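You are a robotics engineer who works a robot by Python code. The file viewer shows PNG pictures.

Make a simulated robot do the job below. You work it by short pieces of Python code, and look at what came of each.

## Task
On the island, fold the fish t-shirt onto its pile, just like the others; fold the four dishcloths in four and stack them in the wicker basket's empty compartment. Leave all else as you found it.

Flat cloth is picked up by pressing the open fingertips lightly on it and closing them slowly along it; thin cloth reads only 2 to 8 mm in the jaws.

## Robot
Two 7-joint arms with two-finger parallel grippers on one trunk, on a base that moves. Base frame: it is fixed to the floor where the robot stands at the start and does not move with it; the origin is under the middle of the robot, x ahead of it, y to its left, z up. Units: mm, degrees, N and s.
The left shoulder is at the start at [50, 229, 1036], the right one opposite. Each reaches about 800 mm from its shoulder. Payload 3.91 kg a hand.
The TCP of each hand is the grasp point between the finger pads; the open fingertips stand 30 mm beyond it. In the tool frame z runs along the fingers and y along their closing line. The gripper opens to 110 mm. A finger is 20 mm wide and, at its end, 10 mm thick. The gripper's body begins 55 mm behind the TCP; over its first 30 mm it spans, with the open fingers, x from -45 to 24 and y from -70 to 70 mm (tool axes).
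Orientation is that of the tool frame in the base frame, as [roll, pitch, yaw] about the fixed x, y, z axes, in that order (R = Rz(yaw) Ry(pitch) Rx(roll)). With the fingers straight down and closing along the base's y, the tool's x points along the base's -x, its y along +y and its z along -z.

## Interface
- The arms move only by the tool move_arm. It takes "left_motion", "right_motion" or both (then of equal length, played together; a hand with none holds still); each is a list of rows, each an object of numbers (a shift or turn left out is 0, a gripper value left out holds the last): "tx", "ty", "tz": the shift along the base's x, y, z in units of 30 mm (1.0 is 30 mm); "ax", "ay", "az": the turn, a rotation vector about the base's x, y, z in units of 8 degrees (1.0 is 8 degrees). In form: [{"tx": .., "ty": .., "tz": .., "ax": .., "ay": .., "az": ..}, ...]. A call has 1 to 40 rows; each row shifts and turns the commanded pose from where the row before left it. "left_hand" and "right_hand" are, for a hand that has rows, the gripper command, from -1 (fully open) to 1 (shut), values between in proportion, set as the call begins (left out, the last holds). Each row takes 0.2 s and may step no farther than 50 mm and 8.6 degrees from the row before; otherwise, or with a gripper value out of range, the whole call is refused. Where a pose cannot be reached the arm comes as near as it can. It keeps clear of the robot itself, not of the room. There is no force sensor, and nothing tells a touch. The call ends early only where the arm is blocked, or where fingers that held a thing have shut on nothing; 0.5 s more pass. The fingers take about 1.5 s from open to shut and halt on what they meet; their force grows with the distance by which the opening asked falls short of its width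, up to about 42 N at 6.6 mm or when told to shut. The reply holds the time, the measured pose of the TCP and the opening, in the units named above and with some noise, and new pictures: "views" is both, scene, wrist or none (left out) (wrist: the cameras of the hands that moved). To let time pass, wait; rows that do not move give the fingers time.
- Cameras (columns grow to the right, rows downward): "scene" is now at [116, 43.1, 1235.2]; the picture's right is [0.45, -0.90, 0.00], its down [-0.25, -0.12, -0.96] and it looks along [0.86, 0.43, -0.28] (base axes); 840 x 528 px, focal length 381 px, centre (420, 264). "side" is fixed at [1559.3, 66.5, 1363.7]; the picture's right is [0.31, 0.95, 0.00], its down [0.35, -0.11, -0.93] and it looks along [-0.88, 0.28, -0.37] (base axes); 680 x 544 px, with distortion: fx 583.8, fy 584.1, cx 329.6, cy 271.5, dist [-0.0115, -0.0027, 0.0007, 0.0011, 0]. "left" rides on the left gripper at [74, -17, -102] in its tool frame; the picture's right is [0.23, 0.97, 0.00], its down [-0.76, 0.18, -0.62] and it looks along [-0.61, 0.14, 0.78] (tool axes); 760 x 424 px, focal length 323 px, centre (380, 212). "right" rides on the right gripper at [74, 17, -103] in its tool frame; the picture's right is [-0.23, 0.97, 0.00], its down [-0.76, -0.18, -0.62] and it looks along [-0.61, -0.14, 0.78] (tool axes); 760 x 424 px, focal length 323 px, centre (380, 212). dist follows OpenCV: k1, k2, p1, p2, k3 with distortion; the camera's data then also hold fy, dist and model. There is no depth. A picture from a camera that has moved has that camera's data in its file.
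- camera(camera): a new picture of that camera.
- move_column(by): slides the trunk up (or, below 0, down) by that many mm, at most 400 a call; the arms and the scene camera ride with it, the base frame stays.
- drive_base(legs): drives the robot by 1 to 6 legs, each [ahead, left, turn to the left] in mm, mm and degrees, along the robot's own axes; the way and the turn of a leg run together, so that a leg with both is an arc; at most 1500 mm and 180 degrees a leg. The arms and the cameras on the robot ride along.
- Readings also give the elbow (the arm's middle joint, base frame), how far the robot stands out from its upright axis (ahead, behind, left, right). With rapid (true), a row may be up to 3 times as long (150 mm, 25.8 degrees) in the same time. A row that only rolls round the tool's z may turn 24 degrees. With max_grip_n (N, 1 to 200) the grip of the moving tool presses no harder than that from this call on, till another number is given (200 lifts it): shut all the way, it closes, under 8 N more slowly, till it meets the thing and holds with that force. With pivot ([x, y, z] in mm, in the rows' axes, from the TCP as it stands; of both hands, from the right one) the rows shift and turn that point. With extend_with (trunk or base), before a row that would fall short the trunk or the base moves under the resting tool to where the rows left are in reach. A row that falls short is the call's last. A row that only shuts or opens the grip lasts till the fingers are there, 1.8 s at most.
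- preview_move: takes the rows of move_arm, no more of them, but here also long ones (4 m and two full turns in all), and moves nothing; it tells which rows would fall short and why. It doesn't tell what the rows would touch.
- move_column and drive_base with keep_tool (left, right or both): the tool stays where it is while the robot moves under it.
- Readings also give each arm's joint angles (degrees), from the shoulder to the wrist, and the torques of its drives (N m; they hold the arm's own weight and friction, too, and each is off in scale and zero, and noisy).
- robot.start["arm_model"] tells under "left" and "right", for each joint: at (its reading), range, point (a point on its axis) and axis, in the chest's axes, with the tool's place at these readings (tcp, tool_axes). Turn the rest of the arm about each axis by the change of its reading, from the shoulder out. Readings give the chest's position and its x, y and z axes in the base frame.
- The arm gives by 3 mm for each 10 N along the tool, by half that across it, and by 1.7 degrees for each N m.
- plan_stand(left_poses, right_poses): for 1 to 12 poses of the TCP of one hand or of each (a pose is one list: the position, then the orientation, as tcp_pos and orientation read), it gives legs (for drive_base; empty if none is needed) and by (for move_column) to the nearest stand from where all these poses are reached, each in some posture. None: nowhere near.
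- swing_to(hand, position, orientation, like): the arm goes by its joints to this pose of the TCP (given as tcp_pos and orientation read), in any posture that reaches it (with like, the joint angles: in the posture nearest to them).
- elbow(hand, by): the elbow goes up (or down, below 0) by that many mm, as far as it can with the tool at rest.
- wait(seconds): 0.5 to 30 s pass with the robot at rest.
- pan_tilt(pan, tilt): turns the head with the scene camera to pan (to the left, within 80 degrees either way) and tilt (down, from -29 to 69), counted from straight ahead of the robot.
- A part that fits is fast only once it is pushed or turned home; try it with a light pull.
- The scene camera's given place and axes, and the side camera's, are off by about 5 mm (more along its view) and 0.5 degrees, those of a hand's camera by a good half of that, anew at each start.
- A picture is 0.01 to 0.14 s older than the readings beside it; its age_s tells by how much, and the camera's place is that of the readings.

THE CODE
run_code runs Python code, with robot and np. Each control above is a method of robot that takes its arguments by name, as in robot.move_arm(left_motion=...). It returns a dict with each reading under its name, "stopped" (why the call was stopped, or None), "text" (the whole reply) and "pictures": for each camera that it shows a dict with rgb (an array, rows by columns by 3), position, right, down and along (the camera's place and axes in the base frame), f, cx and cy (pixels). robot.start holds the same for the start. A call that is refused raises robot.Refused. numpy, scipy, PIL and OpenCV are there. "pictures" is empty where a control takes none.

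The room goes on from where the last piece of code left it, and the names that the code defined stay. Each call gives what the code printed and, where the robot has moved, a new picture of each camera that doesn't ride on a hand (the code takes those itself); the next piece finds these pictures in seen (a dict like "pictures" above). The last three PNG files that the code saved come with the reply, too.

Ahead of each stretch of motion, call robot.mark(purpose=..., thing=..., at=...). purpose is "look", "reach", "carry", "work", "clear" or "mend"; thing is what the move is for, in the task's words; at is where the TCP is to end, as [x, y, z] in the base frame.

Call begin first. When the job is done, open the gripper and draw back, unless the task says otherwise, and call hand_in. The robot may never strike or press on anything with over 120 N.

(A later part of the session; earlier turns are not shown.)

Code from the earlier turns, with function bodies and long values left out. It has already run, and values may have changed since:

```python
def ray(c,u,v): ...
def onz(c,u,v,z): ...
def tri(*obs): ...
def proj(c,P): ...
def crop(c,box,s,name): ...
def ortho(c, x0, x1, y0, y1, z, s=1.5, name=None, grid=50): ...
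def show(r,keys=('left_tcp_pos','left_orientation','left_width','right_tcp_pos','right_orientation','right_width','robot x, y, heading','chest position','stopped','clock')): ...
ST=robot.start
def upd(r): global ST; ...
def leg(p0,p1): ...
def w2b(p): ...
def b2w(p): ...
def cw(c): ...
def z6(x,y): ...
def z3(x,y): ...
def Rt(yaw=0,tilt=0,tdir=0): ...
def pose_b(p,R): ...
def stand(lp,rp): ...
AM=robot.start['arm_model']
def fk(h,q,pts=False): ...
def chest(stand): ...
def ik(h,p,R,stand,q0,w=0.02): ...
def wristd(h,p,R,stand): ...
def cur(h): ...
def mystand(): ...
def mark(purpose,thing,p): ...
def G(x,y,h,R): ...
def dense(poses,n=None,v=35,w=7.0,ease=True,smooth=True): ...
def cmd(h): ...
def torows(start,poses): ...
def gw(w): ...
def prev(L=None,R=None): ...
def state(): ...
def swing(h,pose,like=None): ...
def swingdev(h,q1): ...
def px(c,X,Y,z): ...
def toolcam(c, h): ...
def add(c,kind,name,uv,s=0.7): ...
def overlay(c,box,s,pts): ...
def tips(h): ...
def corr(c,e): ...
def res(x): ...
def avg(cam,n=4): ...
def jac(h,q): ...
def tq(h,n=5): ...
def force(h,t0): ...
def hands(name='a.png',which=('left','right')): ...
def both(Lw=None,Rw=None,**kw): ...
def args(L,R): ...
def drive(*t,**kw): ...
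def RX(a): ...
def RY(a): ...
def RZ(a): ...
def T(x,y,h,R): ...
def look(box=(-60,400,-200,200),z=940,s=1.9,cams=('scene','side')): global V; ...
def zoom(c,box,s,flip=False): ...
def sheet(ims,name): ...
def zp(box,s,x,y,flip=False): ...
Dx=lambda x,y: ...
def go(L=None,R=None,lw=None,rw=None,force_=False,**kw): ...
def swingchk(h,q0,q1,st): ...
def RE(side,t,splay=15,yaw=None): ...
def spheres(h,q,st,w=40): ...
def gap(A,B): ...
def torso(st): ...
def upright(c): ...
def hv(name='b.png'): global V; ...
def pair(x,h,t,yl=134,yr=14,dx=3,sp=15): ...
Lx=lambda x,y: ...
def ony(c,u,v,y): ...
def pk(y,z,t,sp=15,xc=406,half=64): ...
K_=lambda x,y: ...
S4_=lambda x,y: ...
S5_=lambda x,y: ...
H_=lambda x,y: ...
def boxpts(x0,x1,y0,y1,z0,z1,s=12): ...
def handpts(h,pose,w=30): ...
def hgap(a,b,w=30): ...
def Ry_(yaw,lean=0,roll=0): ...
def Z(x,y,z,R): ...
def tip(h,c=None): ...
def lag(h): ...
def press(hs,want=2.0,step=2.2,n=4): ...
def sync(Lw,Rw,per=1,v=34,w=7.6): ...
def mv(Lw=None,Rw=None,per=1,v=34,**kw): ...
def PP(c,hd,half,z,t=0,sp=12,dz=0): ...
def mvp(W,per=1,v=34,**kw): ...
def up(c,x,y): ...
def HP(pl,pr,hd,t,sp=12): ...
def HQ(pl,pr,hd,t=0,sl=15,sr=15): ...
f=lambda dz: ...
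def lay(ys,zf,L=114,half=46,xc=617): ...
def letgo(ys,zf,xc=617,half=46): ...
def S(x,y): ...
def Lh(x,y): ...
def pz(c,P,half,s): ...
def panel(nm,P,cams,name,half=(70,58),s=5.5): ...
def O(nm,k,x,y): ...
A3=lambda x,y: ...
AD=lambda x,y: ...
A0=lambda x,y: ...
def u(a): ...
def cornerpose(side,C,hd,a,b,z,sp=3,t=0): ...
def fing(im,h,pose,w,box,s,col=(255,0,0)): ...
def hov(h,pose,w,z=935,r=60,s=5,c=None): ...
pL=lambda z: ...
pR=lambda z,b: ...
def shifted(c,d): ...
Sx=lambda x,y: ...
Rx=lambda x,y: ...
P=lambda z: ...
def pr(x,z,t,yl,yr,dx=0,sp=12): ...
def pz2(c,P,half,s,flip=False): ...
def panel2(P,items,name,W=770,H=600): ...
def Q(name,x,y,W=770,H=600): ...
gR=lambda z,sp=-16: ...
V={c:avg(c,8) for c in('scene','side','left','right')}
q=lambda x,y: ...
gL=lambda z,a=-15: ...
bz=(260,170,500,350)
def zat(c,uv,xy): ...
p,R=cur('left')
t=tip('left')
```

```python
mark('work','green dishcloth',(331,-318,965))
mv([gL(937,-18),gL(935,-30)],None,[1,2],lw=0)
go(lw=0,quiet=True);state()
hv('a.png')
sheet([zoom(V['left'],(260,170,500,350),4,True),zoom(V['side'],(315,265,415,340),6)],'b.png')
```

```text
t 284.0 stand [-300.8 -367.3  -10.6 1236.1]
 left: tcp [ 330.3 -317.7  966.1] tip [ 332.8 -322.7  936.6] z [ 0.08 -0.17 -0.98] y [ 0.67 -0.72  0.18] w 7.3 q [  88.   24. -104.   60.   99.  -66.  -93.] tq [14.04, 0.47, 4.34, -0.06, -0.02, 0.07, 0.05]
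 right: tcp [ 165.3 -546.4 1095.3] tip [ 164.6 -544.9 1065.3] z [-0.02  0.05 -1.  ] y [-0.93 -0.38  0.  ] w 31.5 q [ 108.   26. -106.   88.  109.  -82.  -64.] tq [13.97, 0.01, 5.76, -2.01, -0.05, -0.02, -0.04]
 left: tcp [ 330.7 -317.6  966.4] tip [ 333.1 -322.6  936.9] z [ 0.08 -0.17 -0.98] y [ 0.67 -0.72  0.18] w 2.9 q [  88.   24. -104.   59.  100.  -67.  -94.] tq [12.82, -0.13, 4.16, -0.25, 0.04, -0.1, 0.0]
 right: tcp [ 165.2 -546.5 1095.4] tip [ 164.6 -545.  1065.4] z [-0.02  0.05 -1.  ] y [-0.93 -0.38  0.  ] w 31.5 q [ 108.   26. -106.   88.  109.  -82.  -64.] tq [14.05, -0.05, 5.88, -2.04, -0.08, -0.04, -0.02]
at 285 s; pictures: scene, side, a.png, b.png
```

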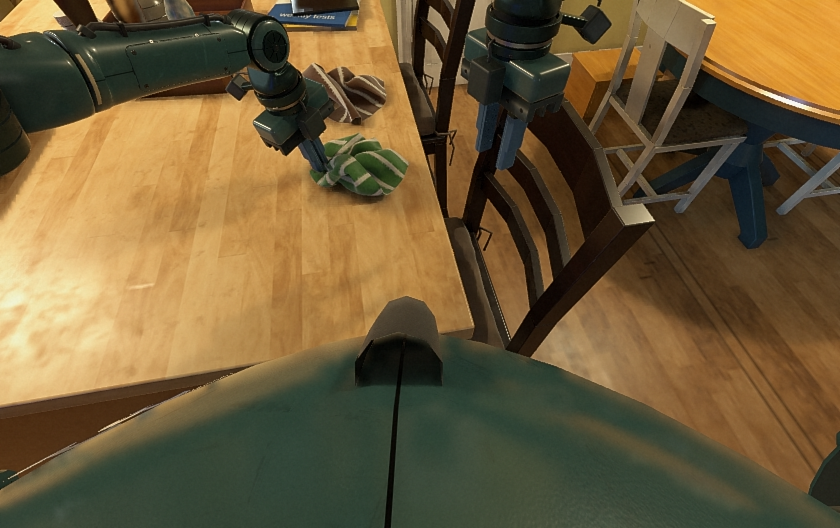

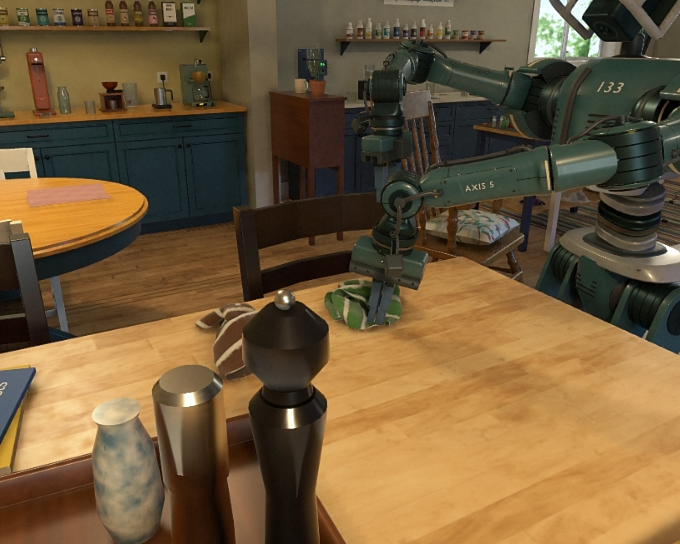

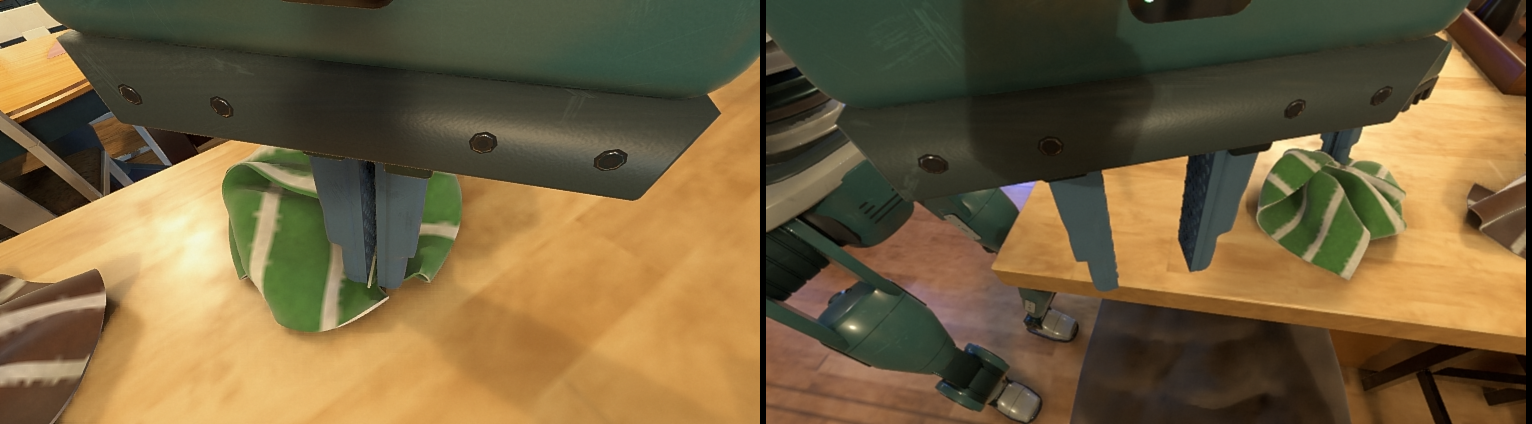

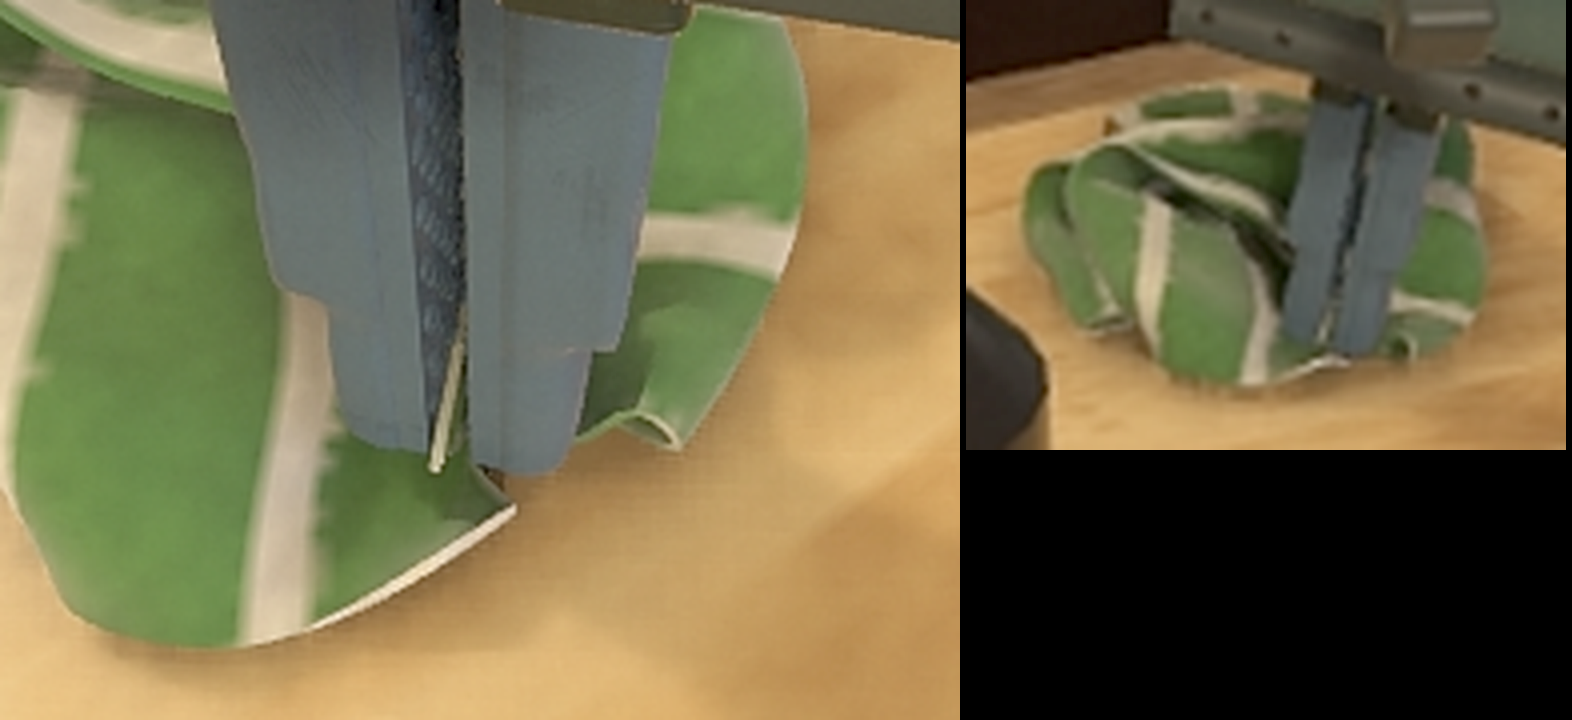

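```python
mark('reach','green dishcloth',(308,-438,1025))
gR=lambda z,sp=-20:cornerpose('right',(322,-463),64,19,5,z,sp)
Lw=[Z(325,-312,968,RZ(-42)@RE('left',8,6)),Z(278,-282,1000,RZ(-25)@RE('left',4,14))]
Rw=[Z(235,-510,1045,RZ(42)@RE('right',0,-6)),gR(995)]
L_,R_=sync(Lw,Rw,[4,4]);print([hgap(a,b) for a,b in zip(L_,R_)],hgap(Lw[-1],gR(935)),[wristd('right',*p,mystand()) for p in (gR(995),gR(935))])
prev(L_,R_)
```

```text
[153, 139, 120, 102, 88, 69, 49, 32] 44 [585, 592]
PREVIEW every row is in reach
at 285 s; pictures: scene, side
```

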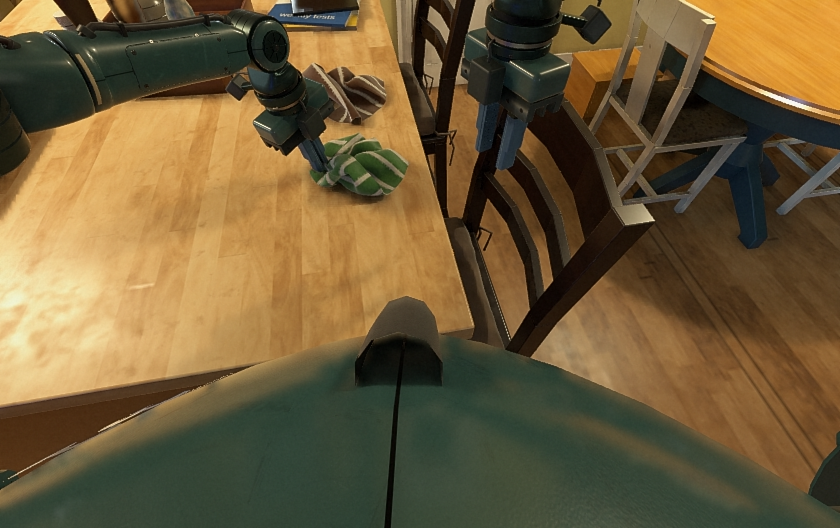

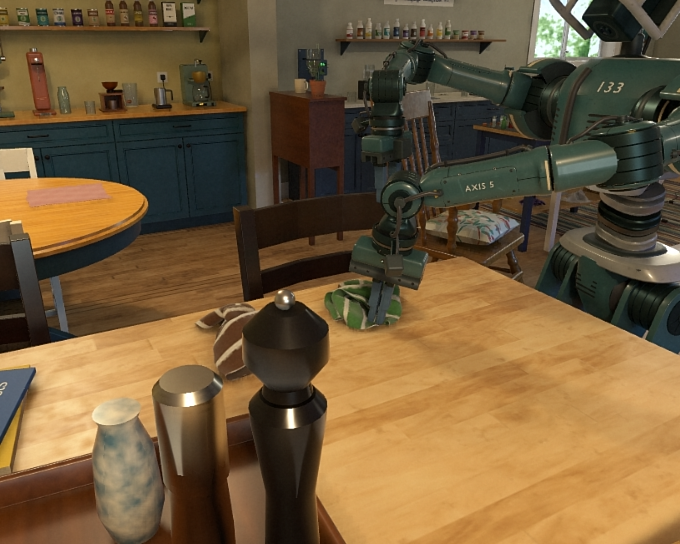

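```python
VR0=V['right']
go(L_,R_)
hv()
sheet([hov('right',gR(935),30,z=936,r=70,s=4.5),zoom(V['scene'],(270,90,430,230),4.5)],'a.png')
```

```text
t 286.7 stand [-300.5 -366.6  -10.6 1235.1]
 left: tcp [ 278.5 -274.5 1029.1] tip [ 277.1 -282.1 1000.1] z [-0.05 -0.25 -0.97] y [ 0.91 -0.42  0.07] w 3.4 q [  96.   38. -103.   76.  109.  -73.  -71.] tq [13.56, -0.69, 6.66, -0.59, 0.3, 0.06, 0.02]
 right: tcp [ 315.5 -439.2 1023.3] tip [ 324.7 -443.7  995.1] z [ 0.31 -0.15 -0.94] y [-0.44 -0.9  -0.  ] w 31.5 q [  95.  -10. -111.   43.   90.  -71. -109.] tq [15.85, 1.08, 3.51, -2.24, -0.48, 0.12, 0.01]
at 287 s; pictures: scene, side, b.png, a.png
```

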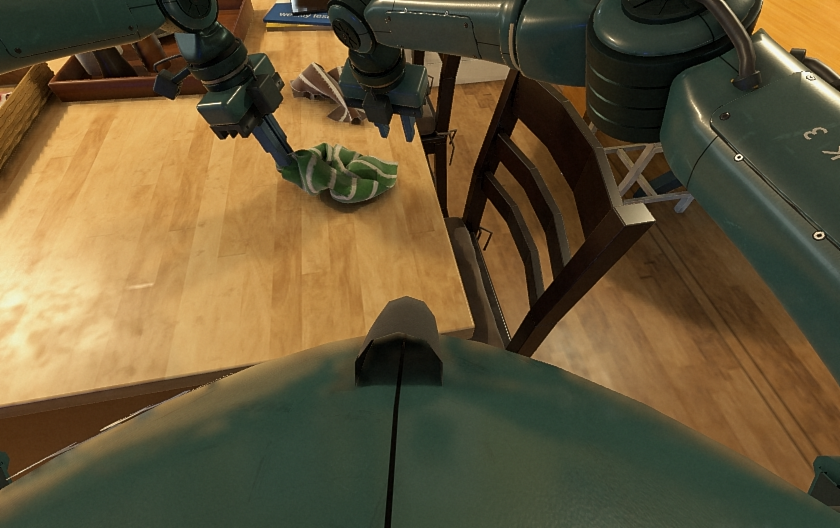

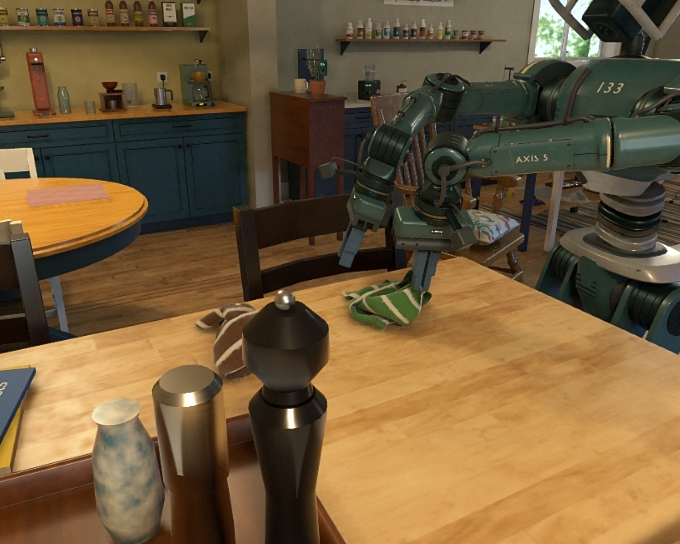

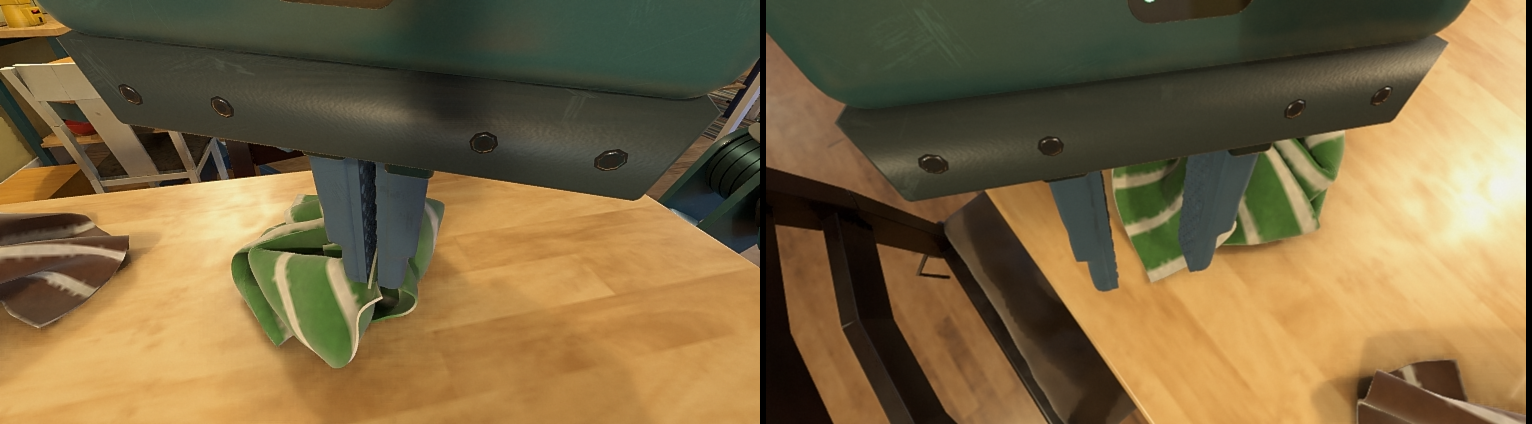

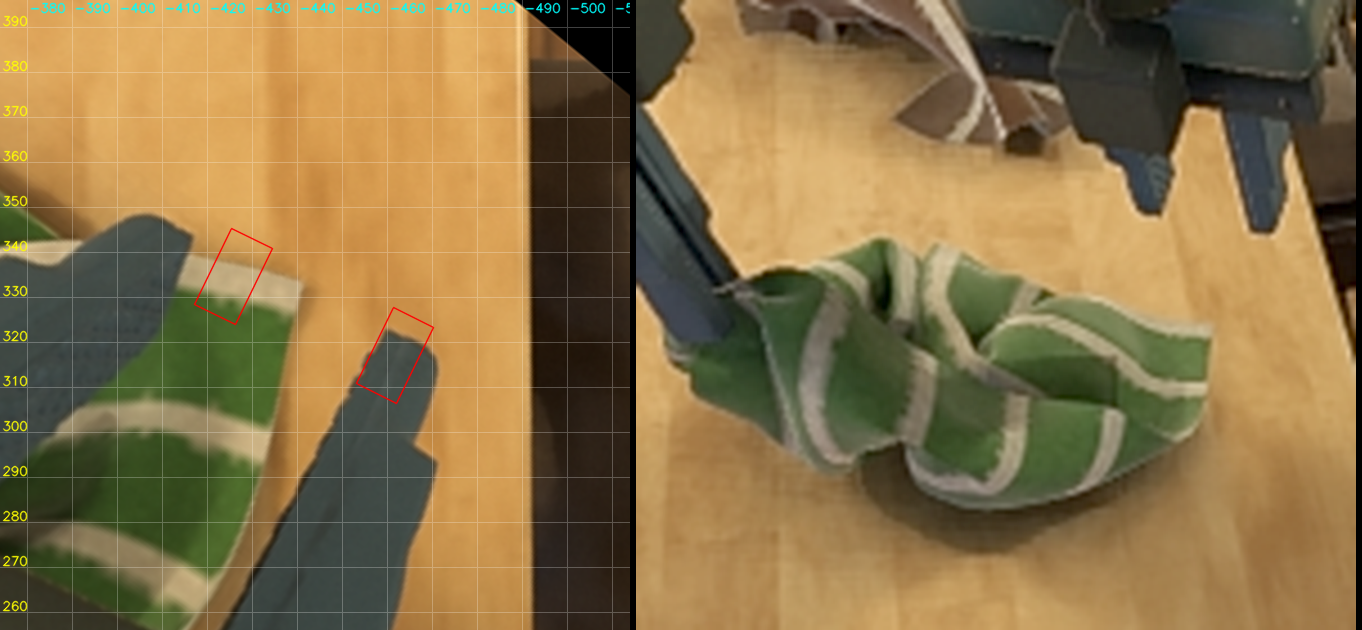

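```python
V={c:avg(c,8) for c in('scene','side','left','right')}
sheet([zoom(V['left'],(300,225,440,380),5,True),zoom(V['side'],(335,250,445,340),7)],'a.png')
sheet([zoom(V['scene'],(255,125,345,205),8),zoom(V['right'],(330,120,600,300),3.4,True)],'b.png')
```

```text
at 287 s; pictures: a.png, b.png
```

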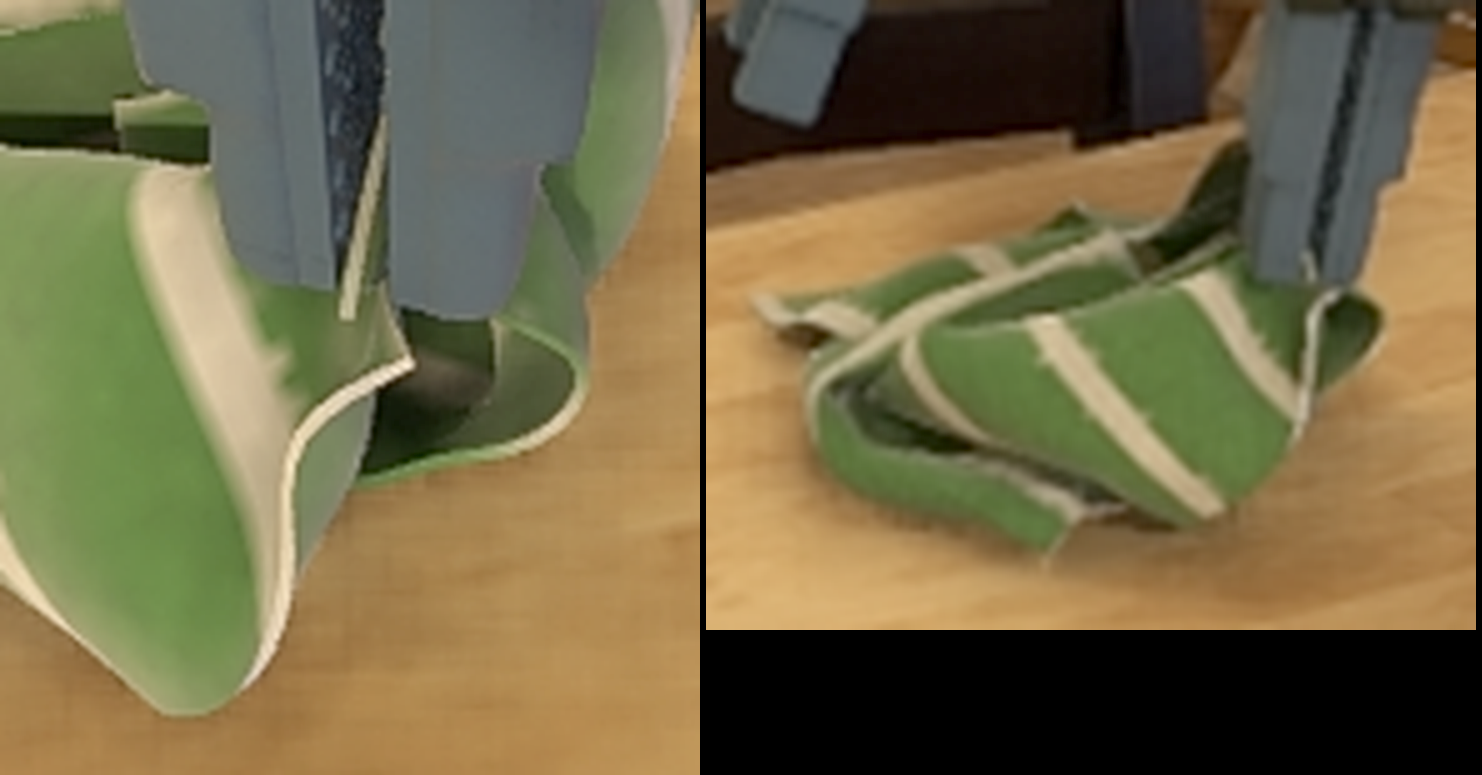

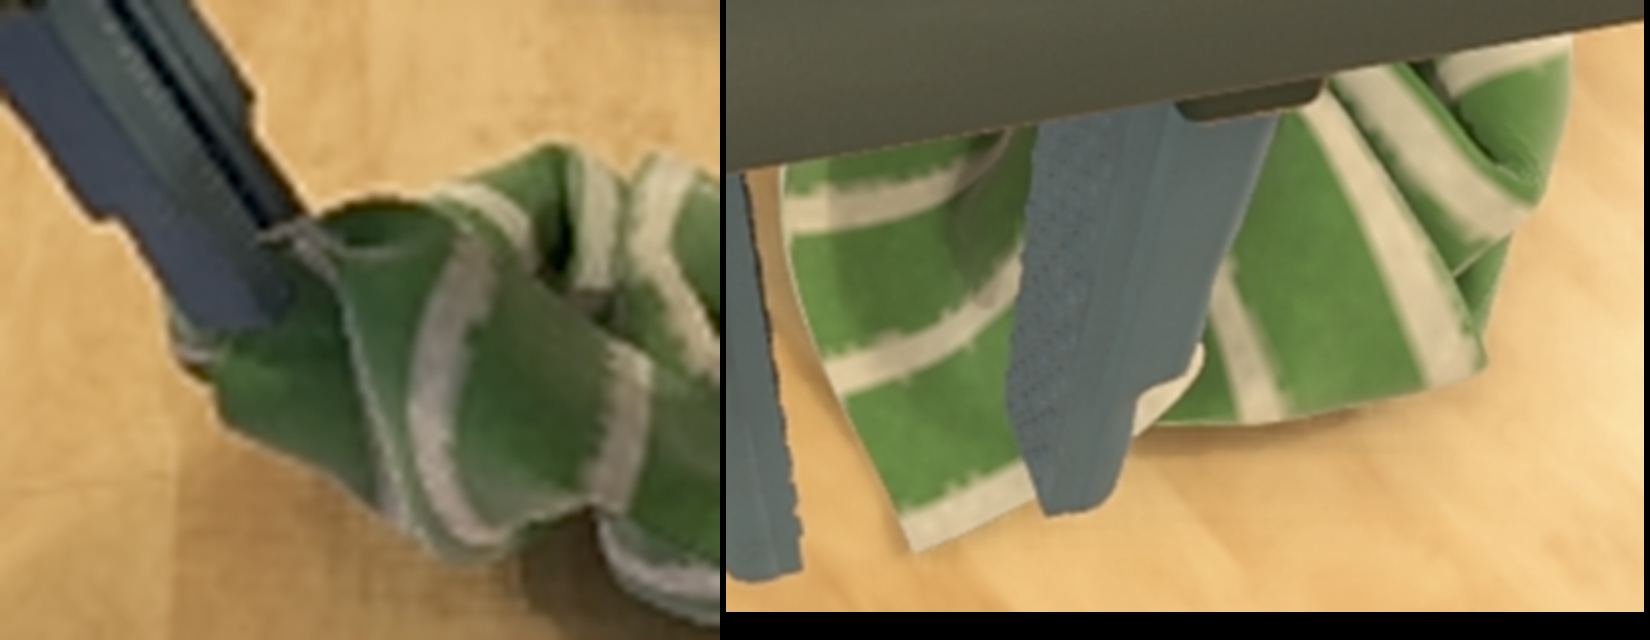

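```python
o1=(V['scene'],397.7,161.7);o2=(V['side'],340.8,291.9);o3=up(V['right'],385.1,282.1)
print(tri(o1,o2),tri(o1,o3),tri(o2,o3),tri(o1,o2,o3))
for z in(935,945,955): print(z,onz(*o1,z).round(),onz(*o2,z).round(),onz(*o3,z).round())
# reference on the table: brown's near corner
print('N1',onz(V['scene'],270+(895-636)/4.5-.5,90+120/4.5-.5,935).round(),onz(*up(V['right'],1463-766,392),935).round(),onz(*up(V['right'],1454-766,360),935).round())
sheet([zoom(V['scene'],(355,140,415,200),11),zoom(V['side'],(335,275,385,315),13)],'a.png')
```

```text
(array([ 330.4, -446.5,  933.2]), [1.3, 1.3]) (array([ 332.5, -443.3,  931.1]), [2.8, 2.8]) (array([ 333.7, -441.6,  936.8]), [0.5, 0.5]) (array([ 332. , -443.9,  933.9]), [3.1, 1.8, 3.2])
935 [ 327. -445.  935.] [ 332. -445.  935.] [ 333. -441.  935.]
945 [ 315. -444.  945.] [ 343. -425.  945.] [ 334. -443.  945.]
955 [ 303. -443.  955.] [ 355. -405.  955.] [ 334. -444.  955.]
N1 [ 484. -330.  935.] [ 506. -329.  935.] [ 492. -317.  935.]
at 287 s; pictures: a.png
```

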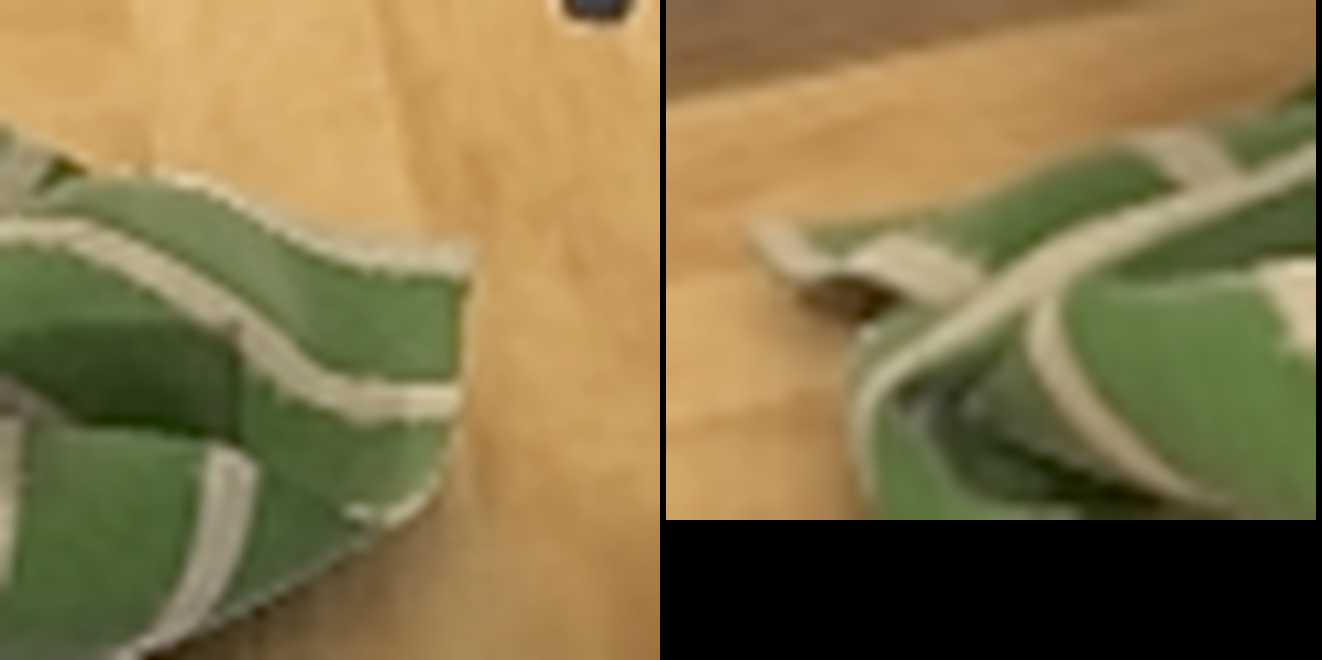

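```python
rp=lambda x,y:up(V['right'],(x-726)/3.4+330-.5,y/3.4+120-.5)
for p_ in [(1485,365),(1455,385),(1265,420),(1160,426),(1200,345),(1135,435)]: print(p_,onz(*rp(*p_),936).round(),onz(*rp(*p_),950).round())
gR=lambda z,sp=-17,a=20,b=7:cornerpose('right',(333,-441),76,a,b,z,sp)
print(wristd('right',*gR(936),mystand()),hgap(cmd('left'),gR(936)),hgap(cmd('left'),gR(980)))
sheet([hov('right',gR(936),28,z=937,r=80,s=4.5),zoom(V['left'],(215,180,360,360),4,True)],'a.png')
```

```text
(1485, 365) [ 377. -322.  936.] [ 374. -332.  950.]
(1455, 385) [ 376. -331.  936.] [ 373. -340.  950.]
(1265, 420) [ 356. -369.  936.] [ 355. -376.  950.]
(1160, 426) [ 344. -387.  936.] [ 344. -392.  950.]
(1200, 345) [ 337. -368.  936.] [ 337. -375.  950.]
(1135, 435) [ 342. -392.  936.] [ 342. -397.  950.]
602 28 17
at 287 s; pictures: a.png
```

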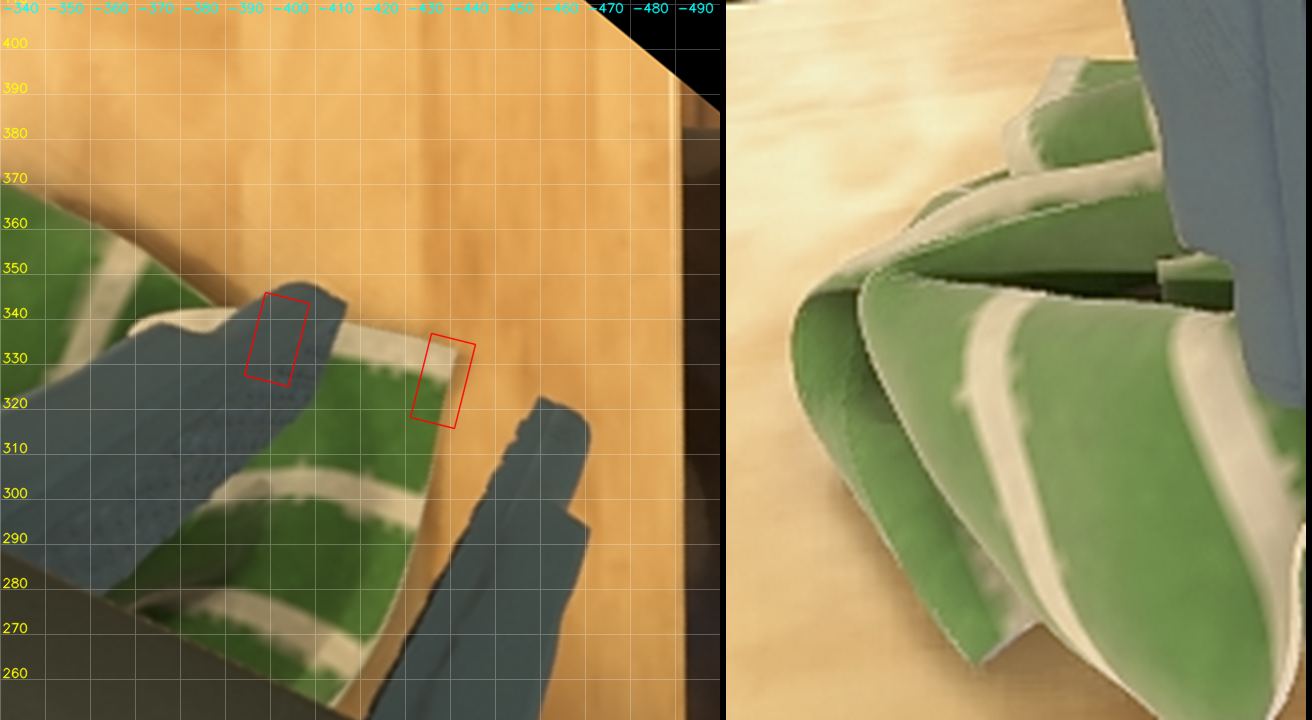

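```python
gR=lambda z:cornerpose('right',(333,-441),76,19,7,z,-20,2)
Lp=Z(278,-282,1000,RZ(-25)@RE('left',4,26))
print(wristd('right',*gR(936),mystand()),hgap(Lp,gR(936)),hgap(Lp,gR(975)))
mark('reach','green dishcloth',(321,-418,964))
mv([Lp,Lp,Lp],[gR(968),gR(945),gR(936.5)],[3,2,2],rw=26)
press(['right'],2.5)
hv('a.png')
```

```text
589 40 42
   right off by [-0.1 -0.1  2.4]
t 288.6 stand [-301.  -366.8  -10.6 1235.2]
 left: tcp [ 280.9 -269.6 1027.7] tip [ 277.1 -282.3 1000.8] z [-0.13 -0.42 -0.9 ] y [ 0.9  -0.42  0.07] w 3.4 q [ 90.  41. -98.  71. 118. -73. -80.] tq [13.8, -0.02, 6.0, -0.07, 0.4, 0.14, 0.01]
 right: tcp [ 320.5 -419.5  967.1] tip [ 330.7 -420.9  938.9] z [ 0.34 -0.05 -0.94] y [-0.25 -0.97 -0.04] w 26.5 q [  87.  -11. -110.   40.   87.  -63. -120.] tq [13.42, 0.38, 2.85, -1.19, -0.35, 0.07, -0.03]
press {'right': (4.4, np.float64(938.8))}
at 289 s; pictures: scene, side, a.png
```

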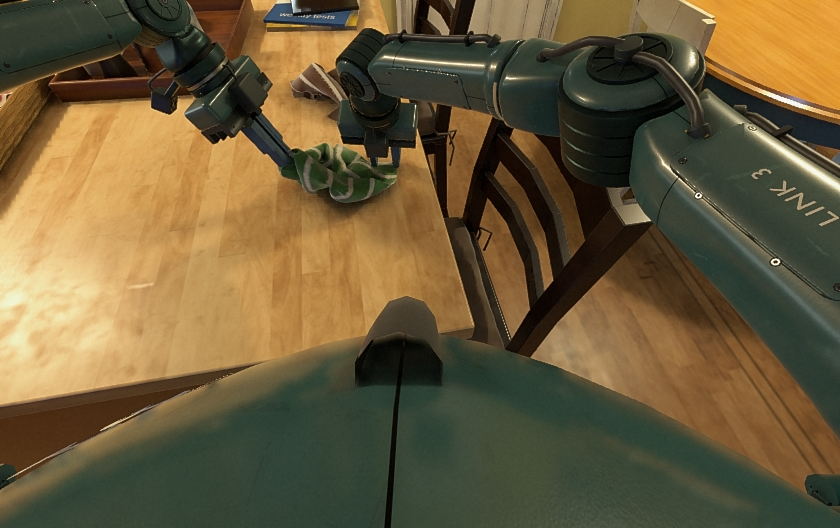

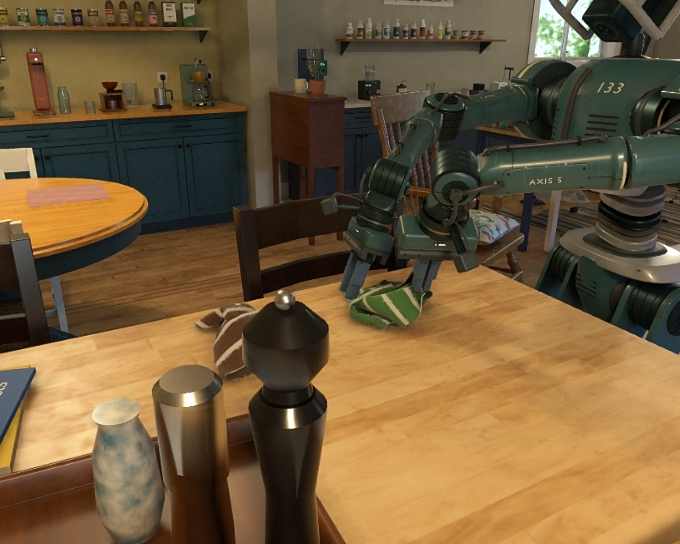

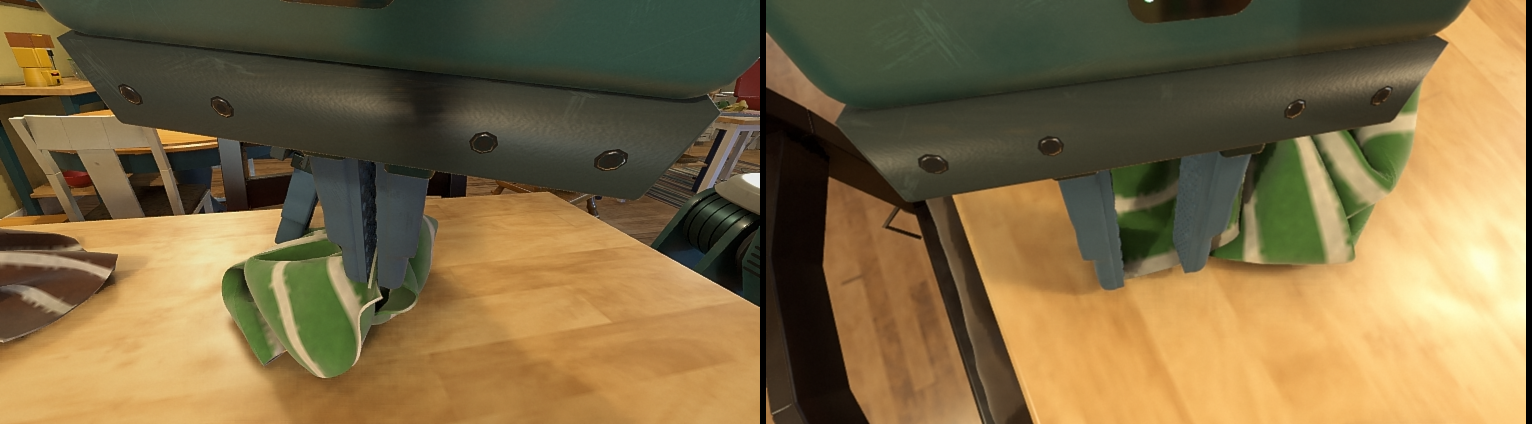

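```python
mark('work','green dishcloth',(321,-418,964))
go(rw=0)
hv('a.png')
sheet([zoom(V['right'],(290,180,510,330),4,True),zoom(V['side'],(325,255,445,340),6)],'b.png')
```

```text
right off by [-0.   1.1  4.4]
t 290.8 stand [-301.3 -367.   -10.6 1235.4]
 left: tcp [ 280.8 -269.3 1027.6] tip [ 276.9 -282.  1000.7] z [-0.13 -0.42 -0.9 ] y [ 0.9  -0.42  0.07] w 3.4 q [ 90.  41. -98.  71. 118. -73. -80.] tq [14.12, 0.05, 6.21, -0.07, 0.45, 0.12, 0.04]
 right: tcp [ 320.6 -418.3  966.9] tip [ 331.2 -419.7  938.9] z [ 0.35 -0.05 -0.93] y [-0.24 -0.97 -0.04] w 2.1 q [  87.  -11. -110.   40.   86.  -62. -120.] tq [10.72, 1.16, 1.6, -1.24, -0.02, -0.73, -0.13]
at 291 s; pictures: scene, side, a.png, b.png
```

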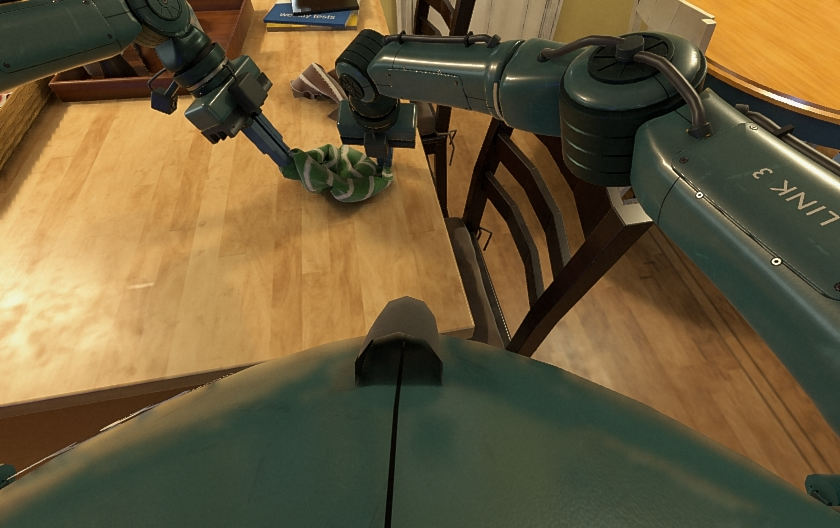

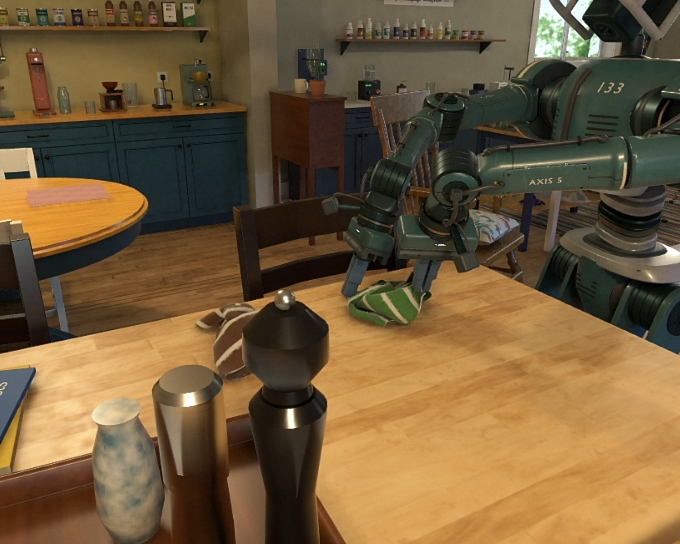

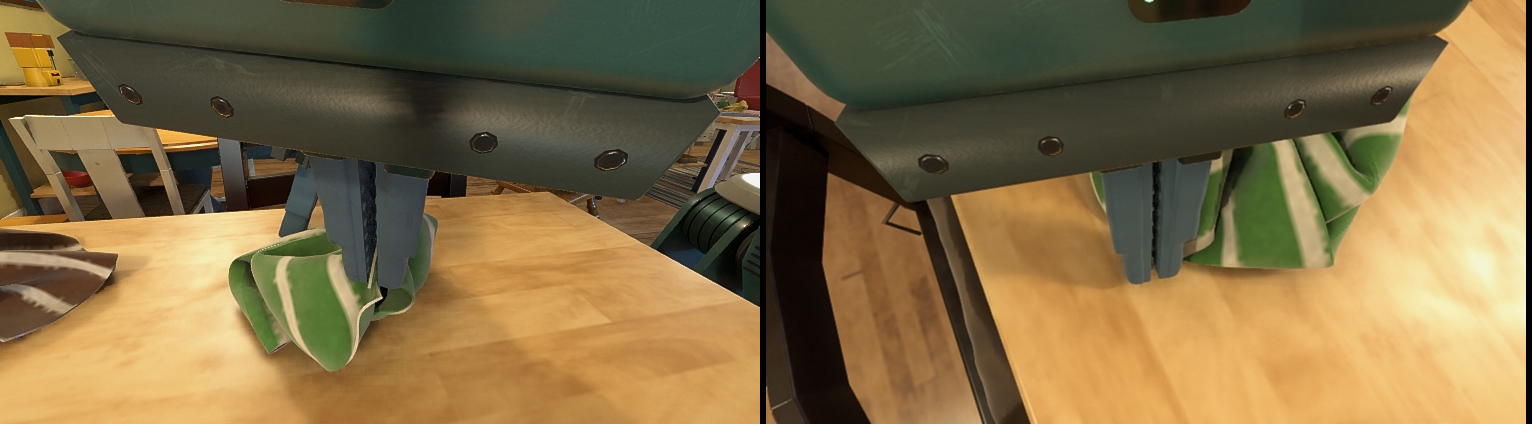

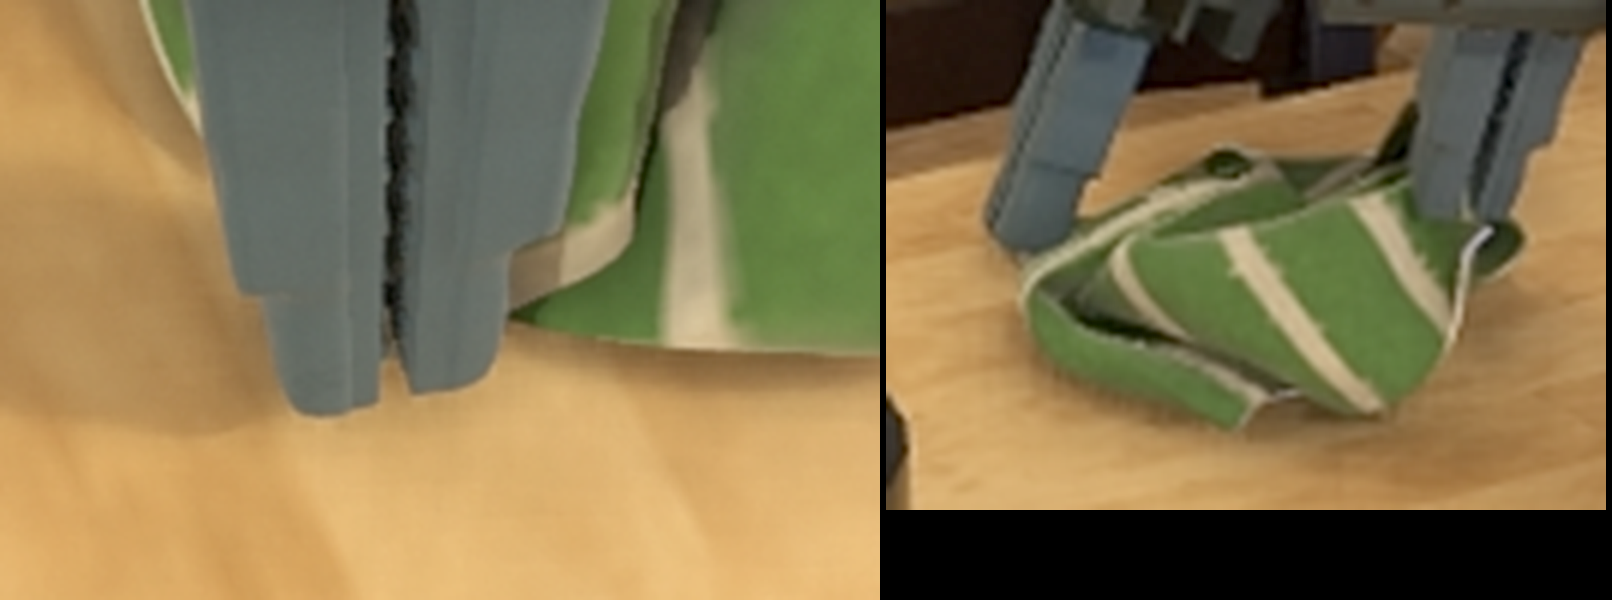

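```python
Lw=[Z(262,-270,1015,RZ(-20)@RE('left',4,34)),Z(215,-305,1055,RZ(-10)@RE('left',2,54)),Z(150,-392,1100,RE('left',0,75))]
Rw=[Z(305,-440,1025,RZ(58)@RE('right',4,-10)),Z(232,-440,1180,RZ(28)@RE('right',14,0)),Z(150,-402,1328,RE('right',24,0))]
L_,R_=sync(Lw,Rw,[4,5,6]);print(len(L_),[hgap(a,b) for a,b in zip(L_,R_)],[round(np.linalg.norm(tip('left',a)-tip('right',b))) for a,b in zip(L_,R_)],[round(handpts('left',a)[:,2].min()) for a in L_])
prev(L_,R_)
print(ik('left',*Lw[-1],mystand(),ST['left_joint angles']),ik('right',*Rw[-1],mystand(),ST['right_joint angles']),AM['left']['range'])
```

```text
16 [52, 69, 76, 80, 88, 100, 116, 134, 148, 153, 159, 163, 166, 165, 163, 166] [166, 171, 174, 176, 176, 175, 176, 177, 180, 185, 190, 194, 198, 205, 215, 228] [996, 999, 1003, 1007, 1012, 1018, 1025, 1028, 1026, 1024, 1021, 1018, 1016, 1015, 1013, 1013]
PREVIEW every row is in reach
(array([ 72.,  61., -83., 113., 145., -29., -72.]), 0.0, array([  -5.,   77., 1185.])) (array([137.,   6., -95.,  77., 115., -89., -29.]), 0.0, array([ -88., -654., 1462.])) [[-66.0, 170.0], [-23.0, 147.0], [-147.0, 147.0], [2.0, 144.0], [-164.0, 164.0], [-115.0, 115.0], [-172.0, 172.0]]
at 291 s; pictures: scene, side
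```

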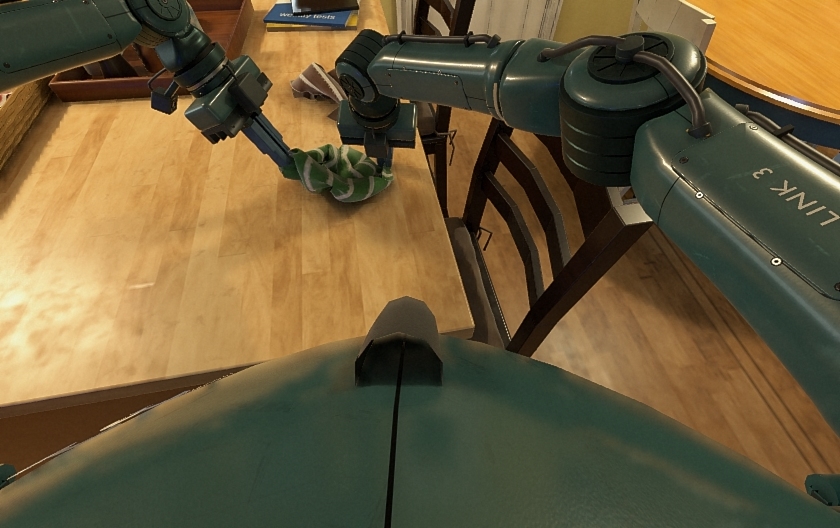

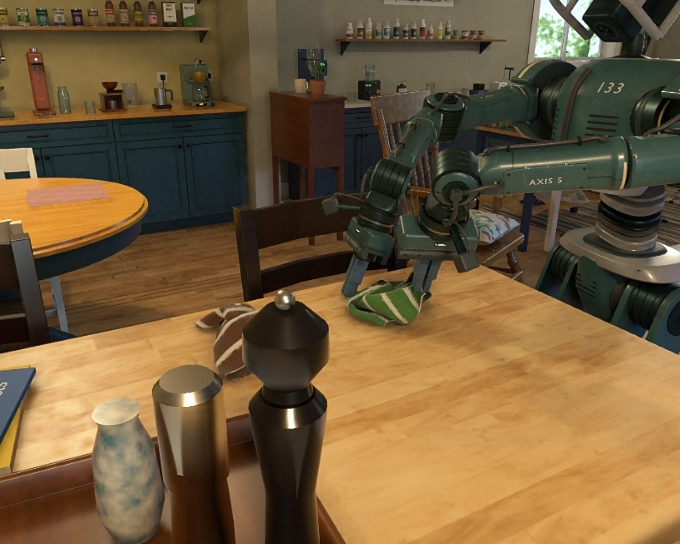

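```python
mark('mend','green dishcloth',(150,-402,1355))
go(L_,R_)
hv()
sheet([zoom(V['scene'],(290,0,490,260),3.4),zoom(V['side'],(370,20,530,260),3.6)],'a.png')
```

```text
t 294.5 stand [-300.4 -367.2  -10.6 1234.8]
 left: tcp [ 149.8 -362.7 1107.8] tip [ 149.9 -391.7 1100.1] z [ 0.   -0.97 -0.26] y [1. 0. 0.] w 3.4 q [ 71.  61. -82. 113. 144. -29. -71.] tq [9.33, 1.66, 6.82, 1.85, 0.38, 0.22, 0.07]
 right: tcp [ 137.1 -402.7 1355.5] tip [ 149.2 -402.7 1328.1] z [ 0.41  0.   -0.91] y [-0.91  0.   -0.41] w 2.1 q [135.   7. -92.  78. 112. -91. -28.] tq [10.49, 3.23, 4.55, -4.45, -0.39, 0.07, -0.05]
at 295 s; pictures: scene, side, b.png, a.png
```

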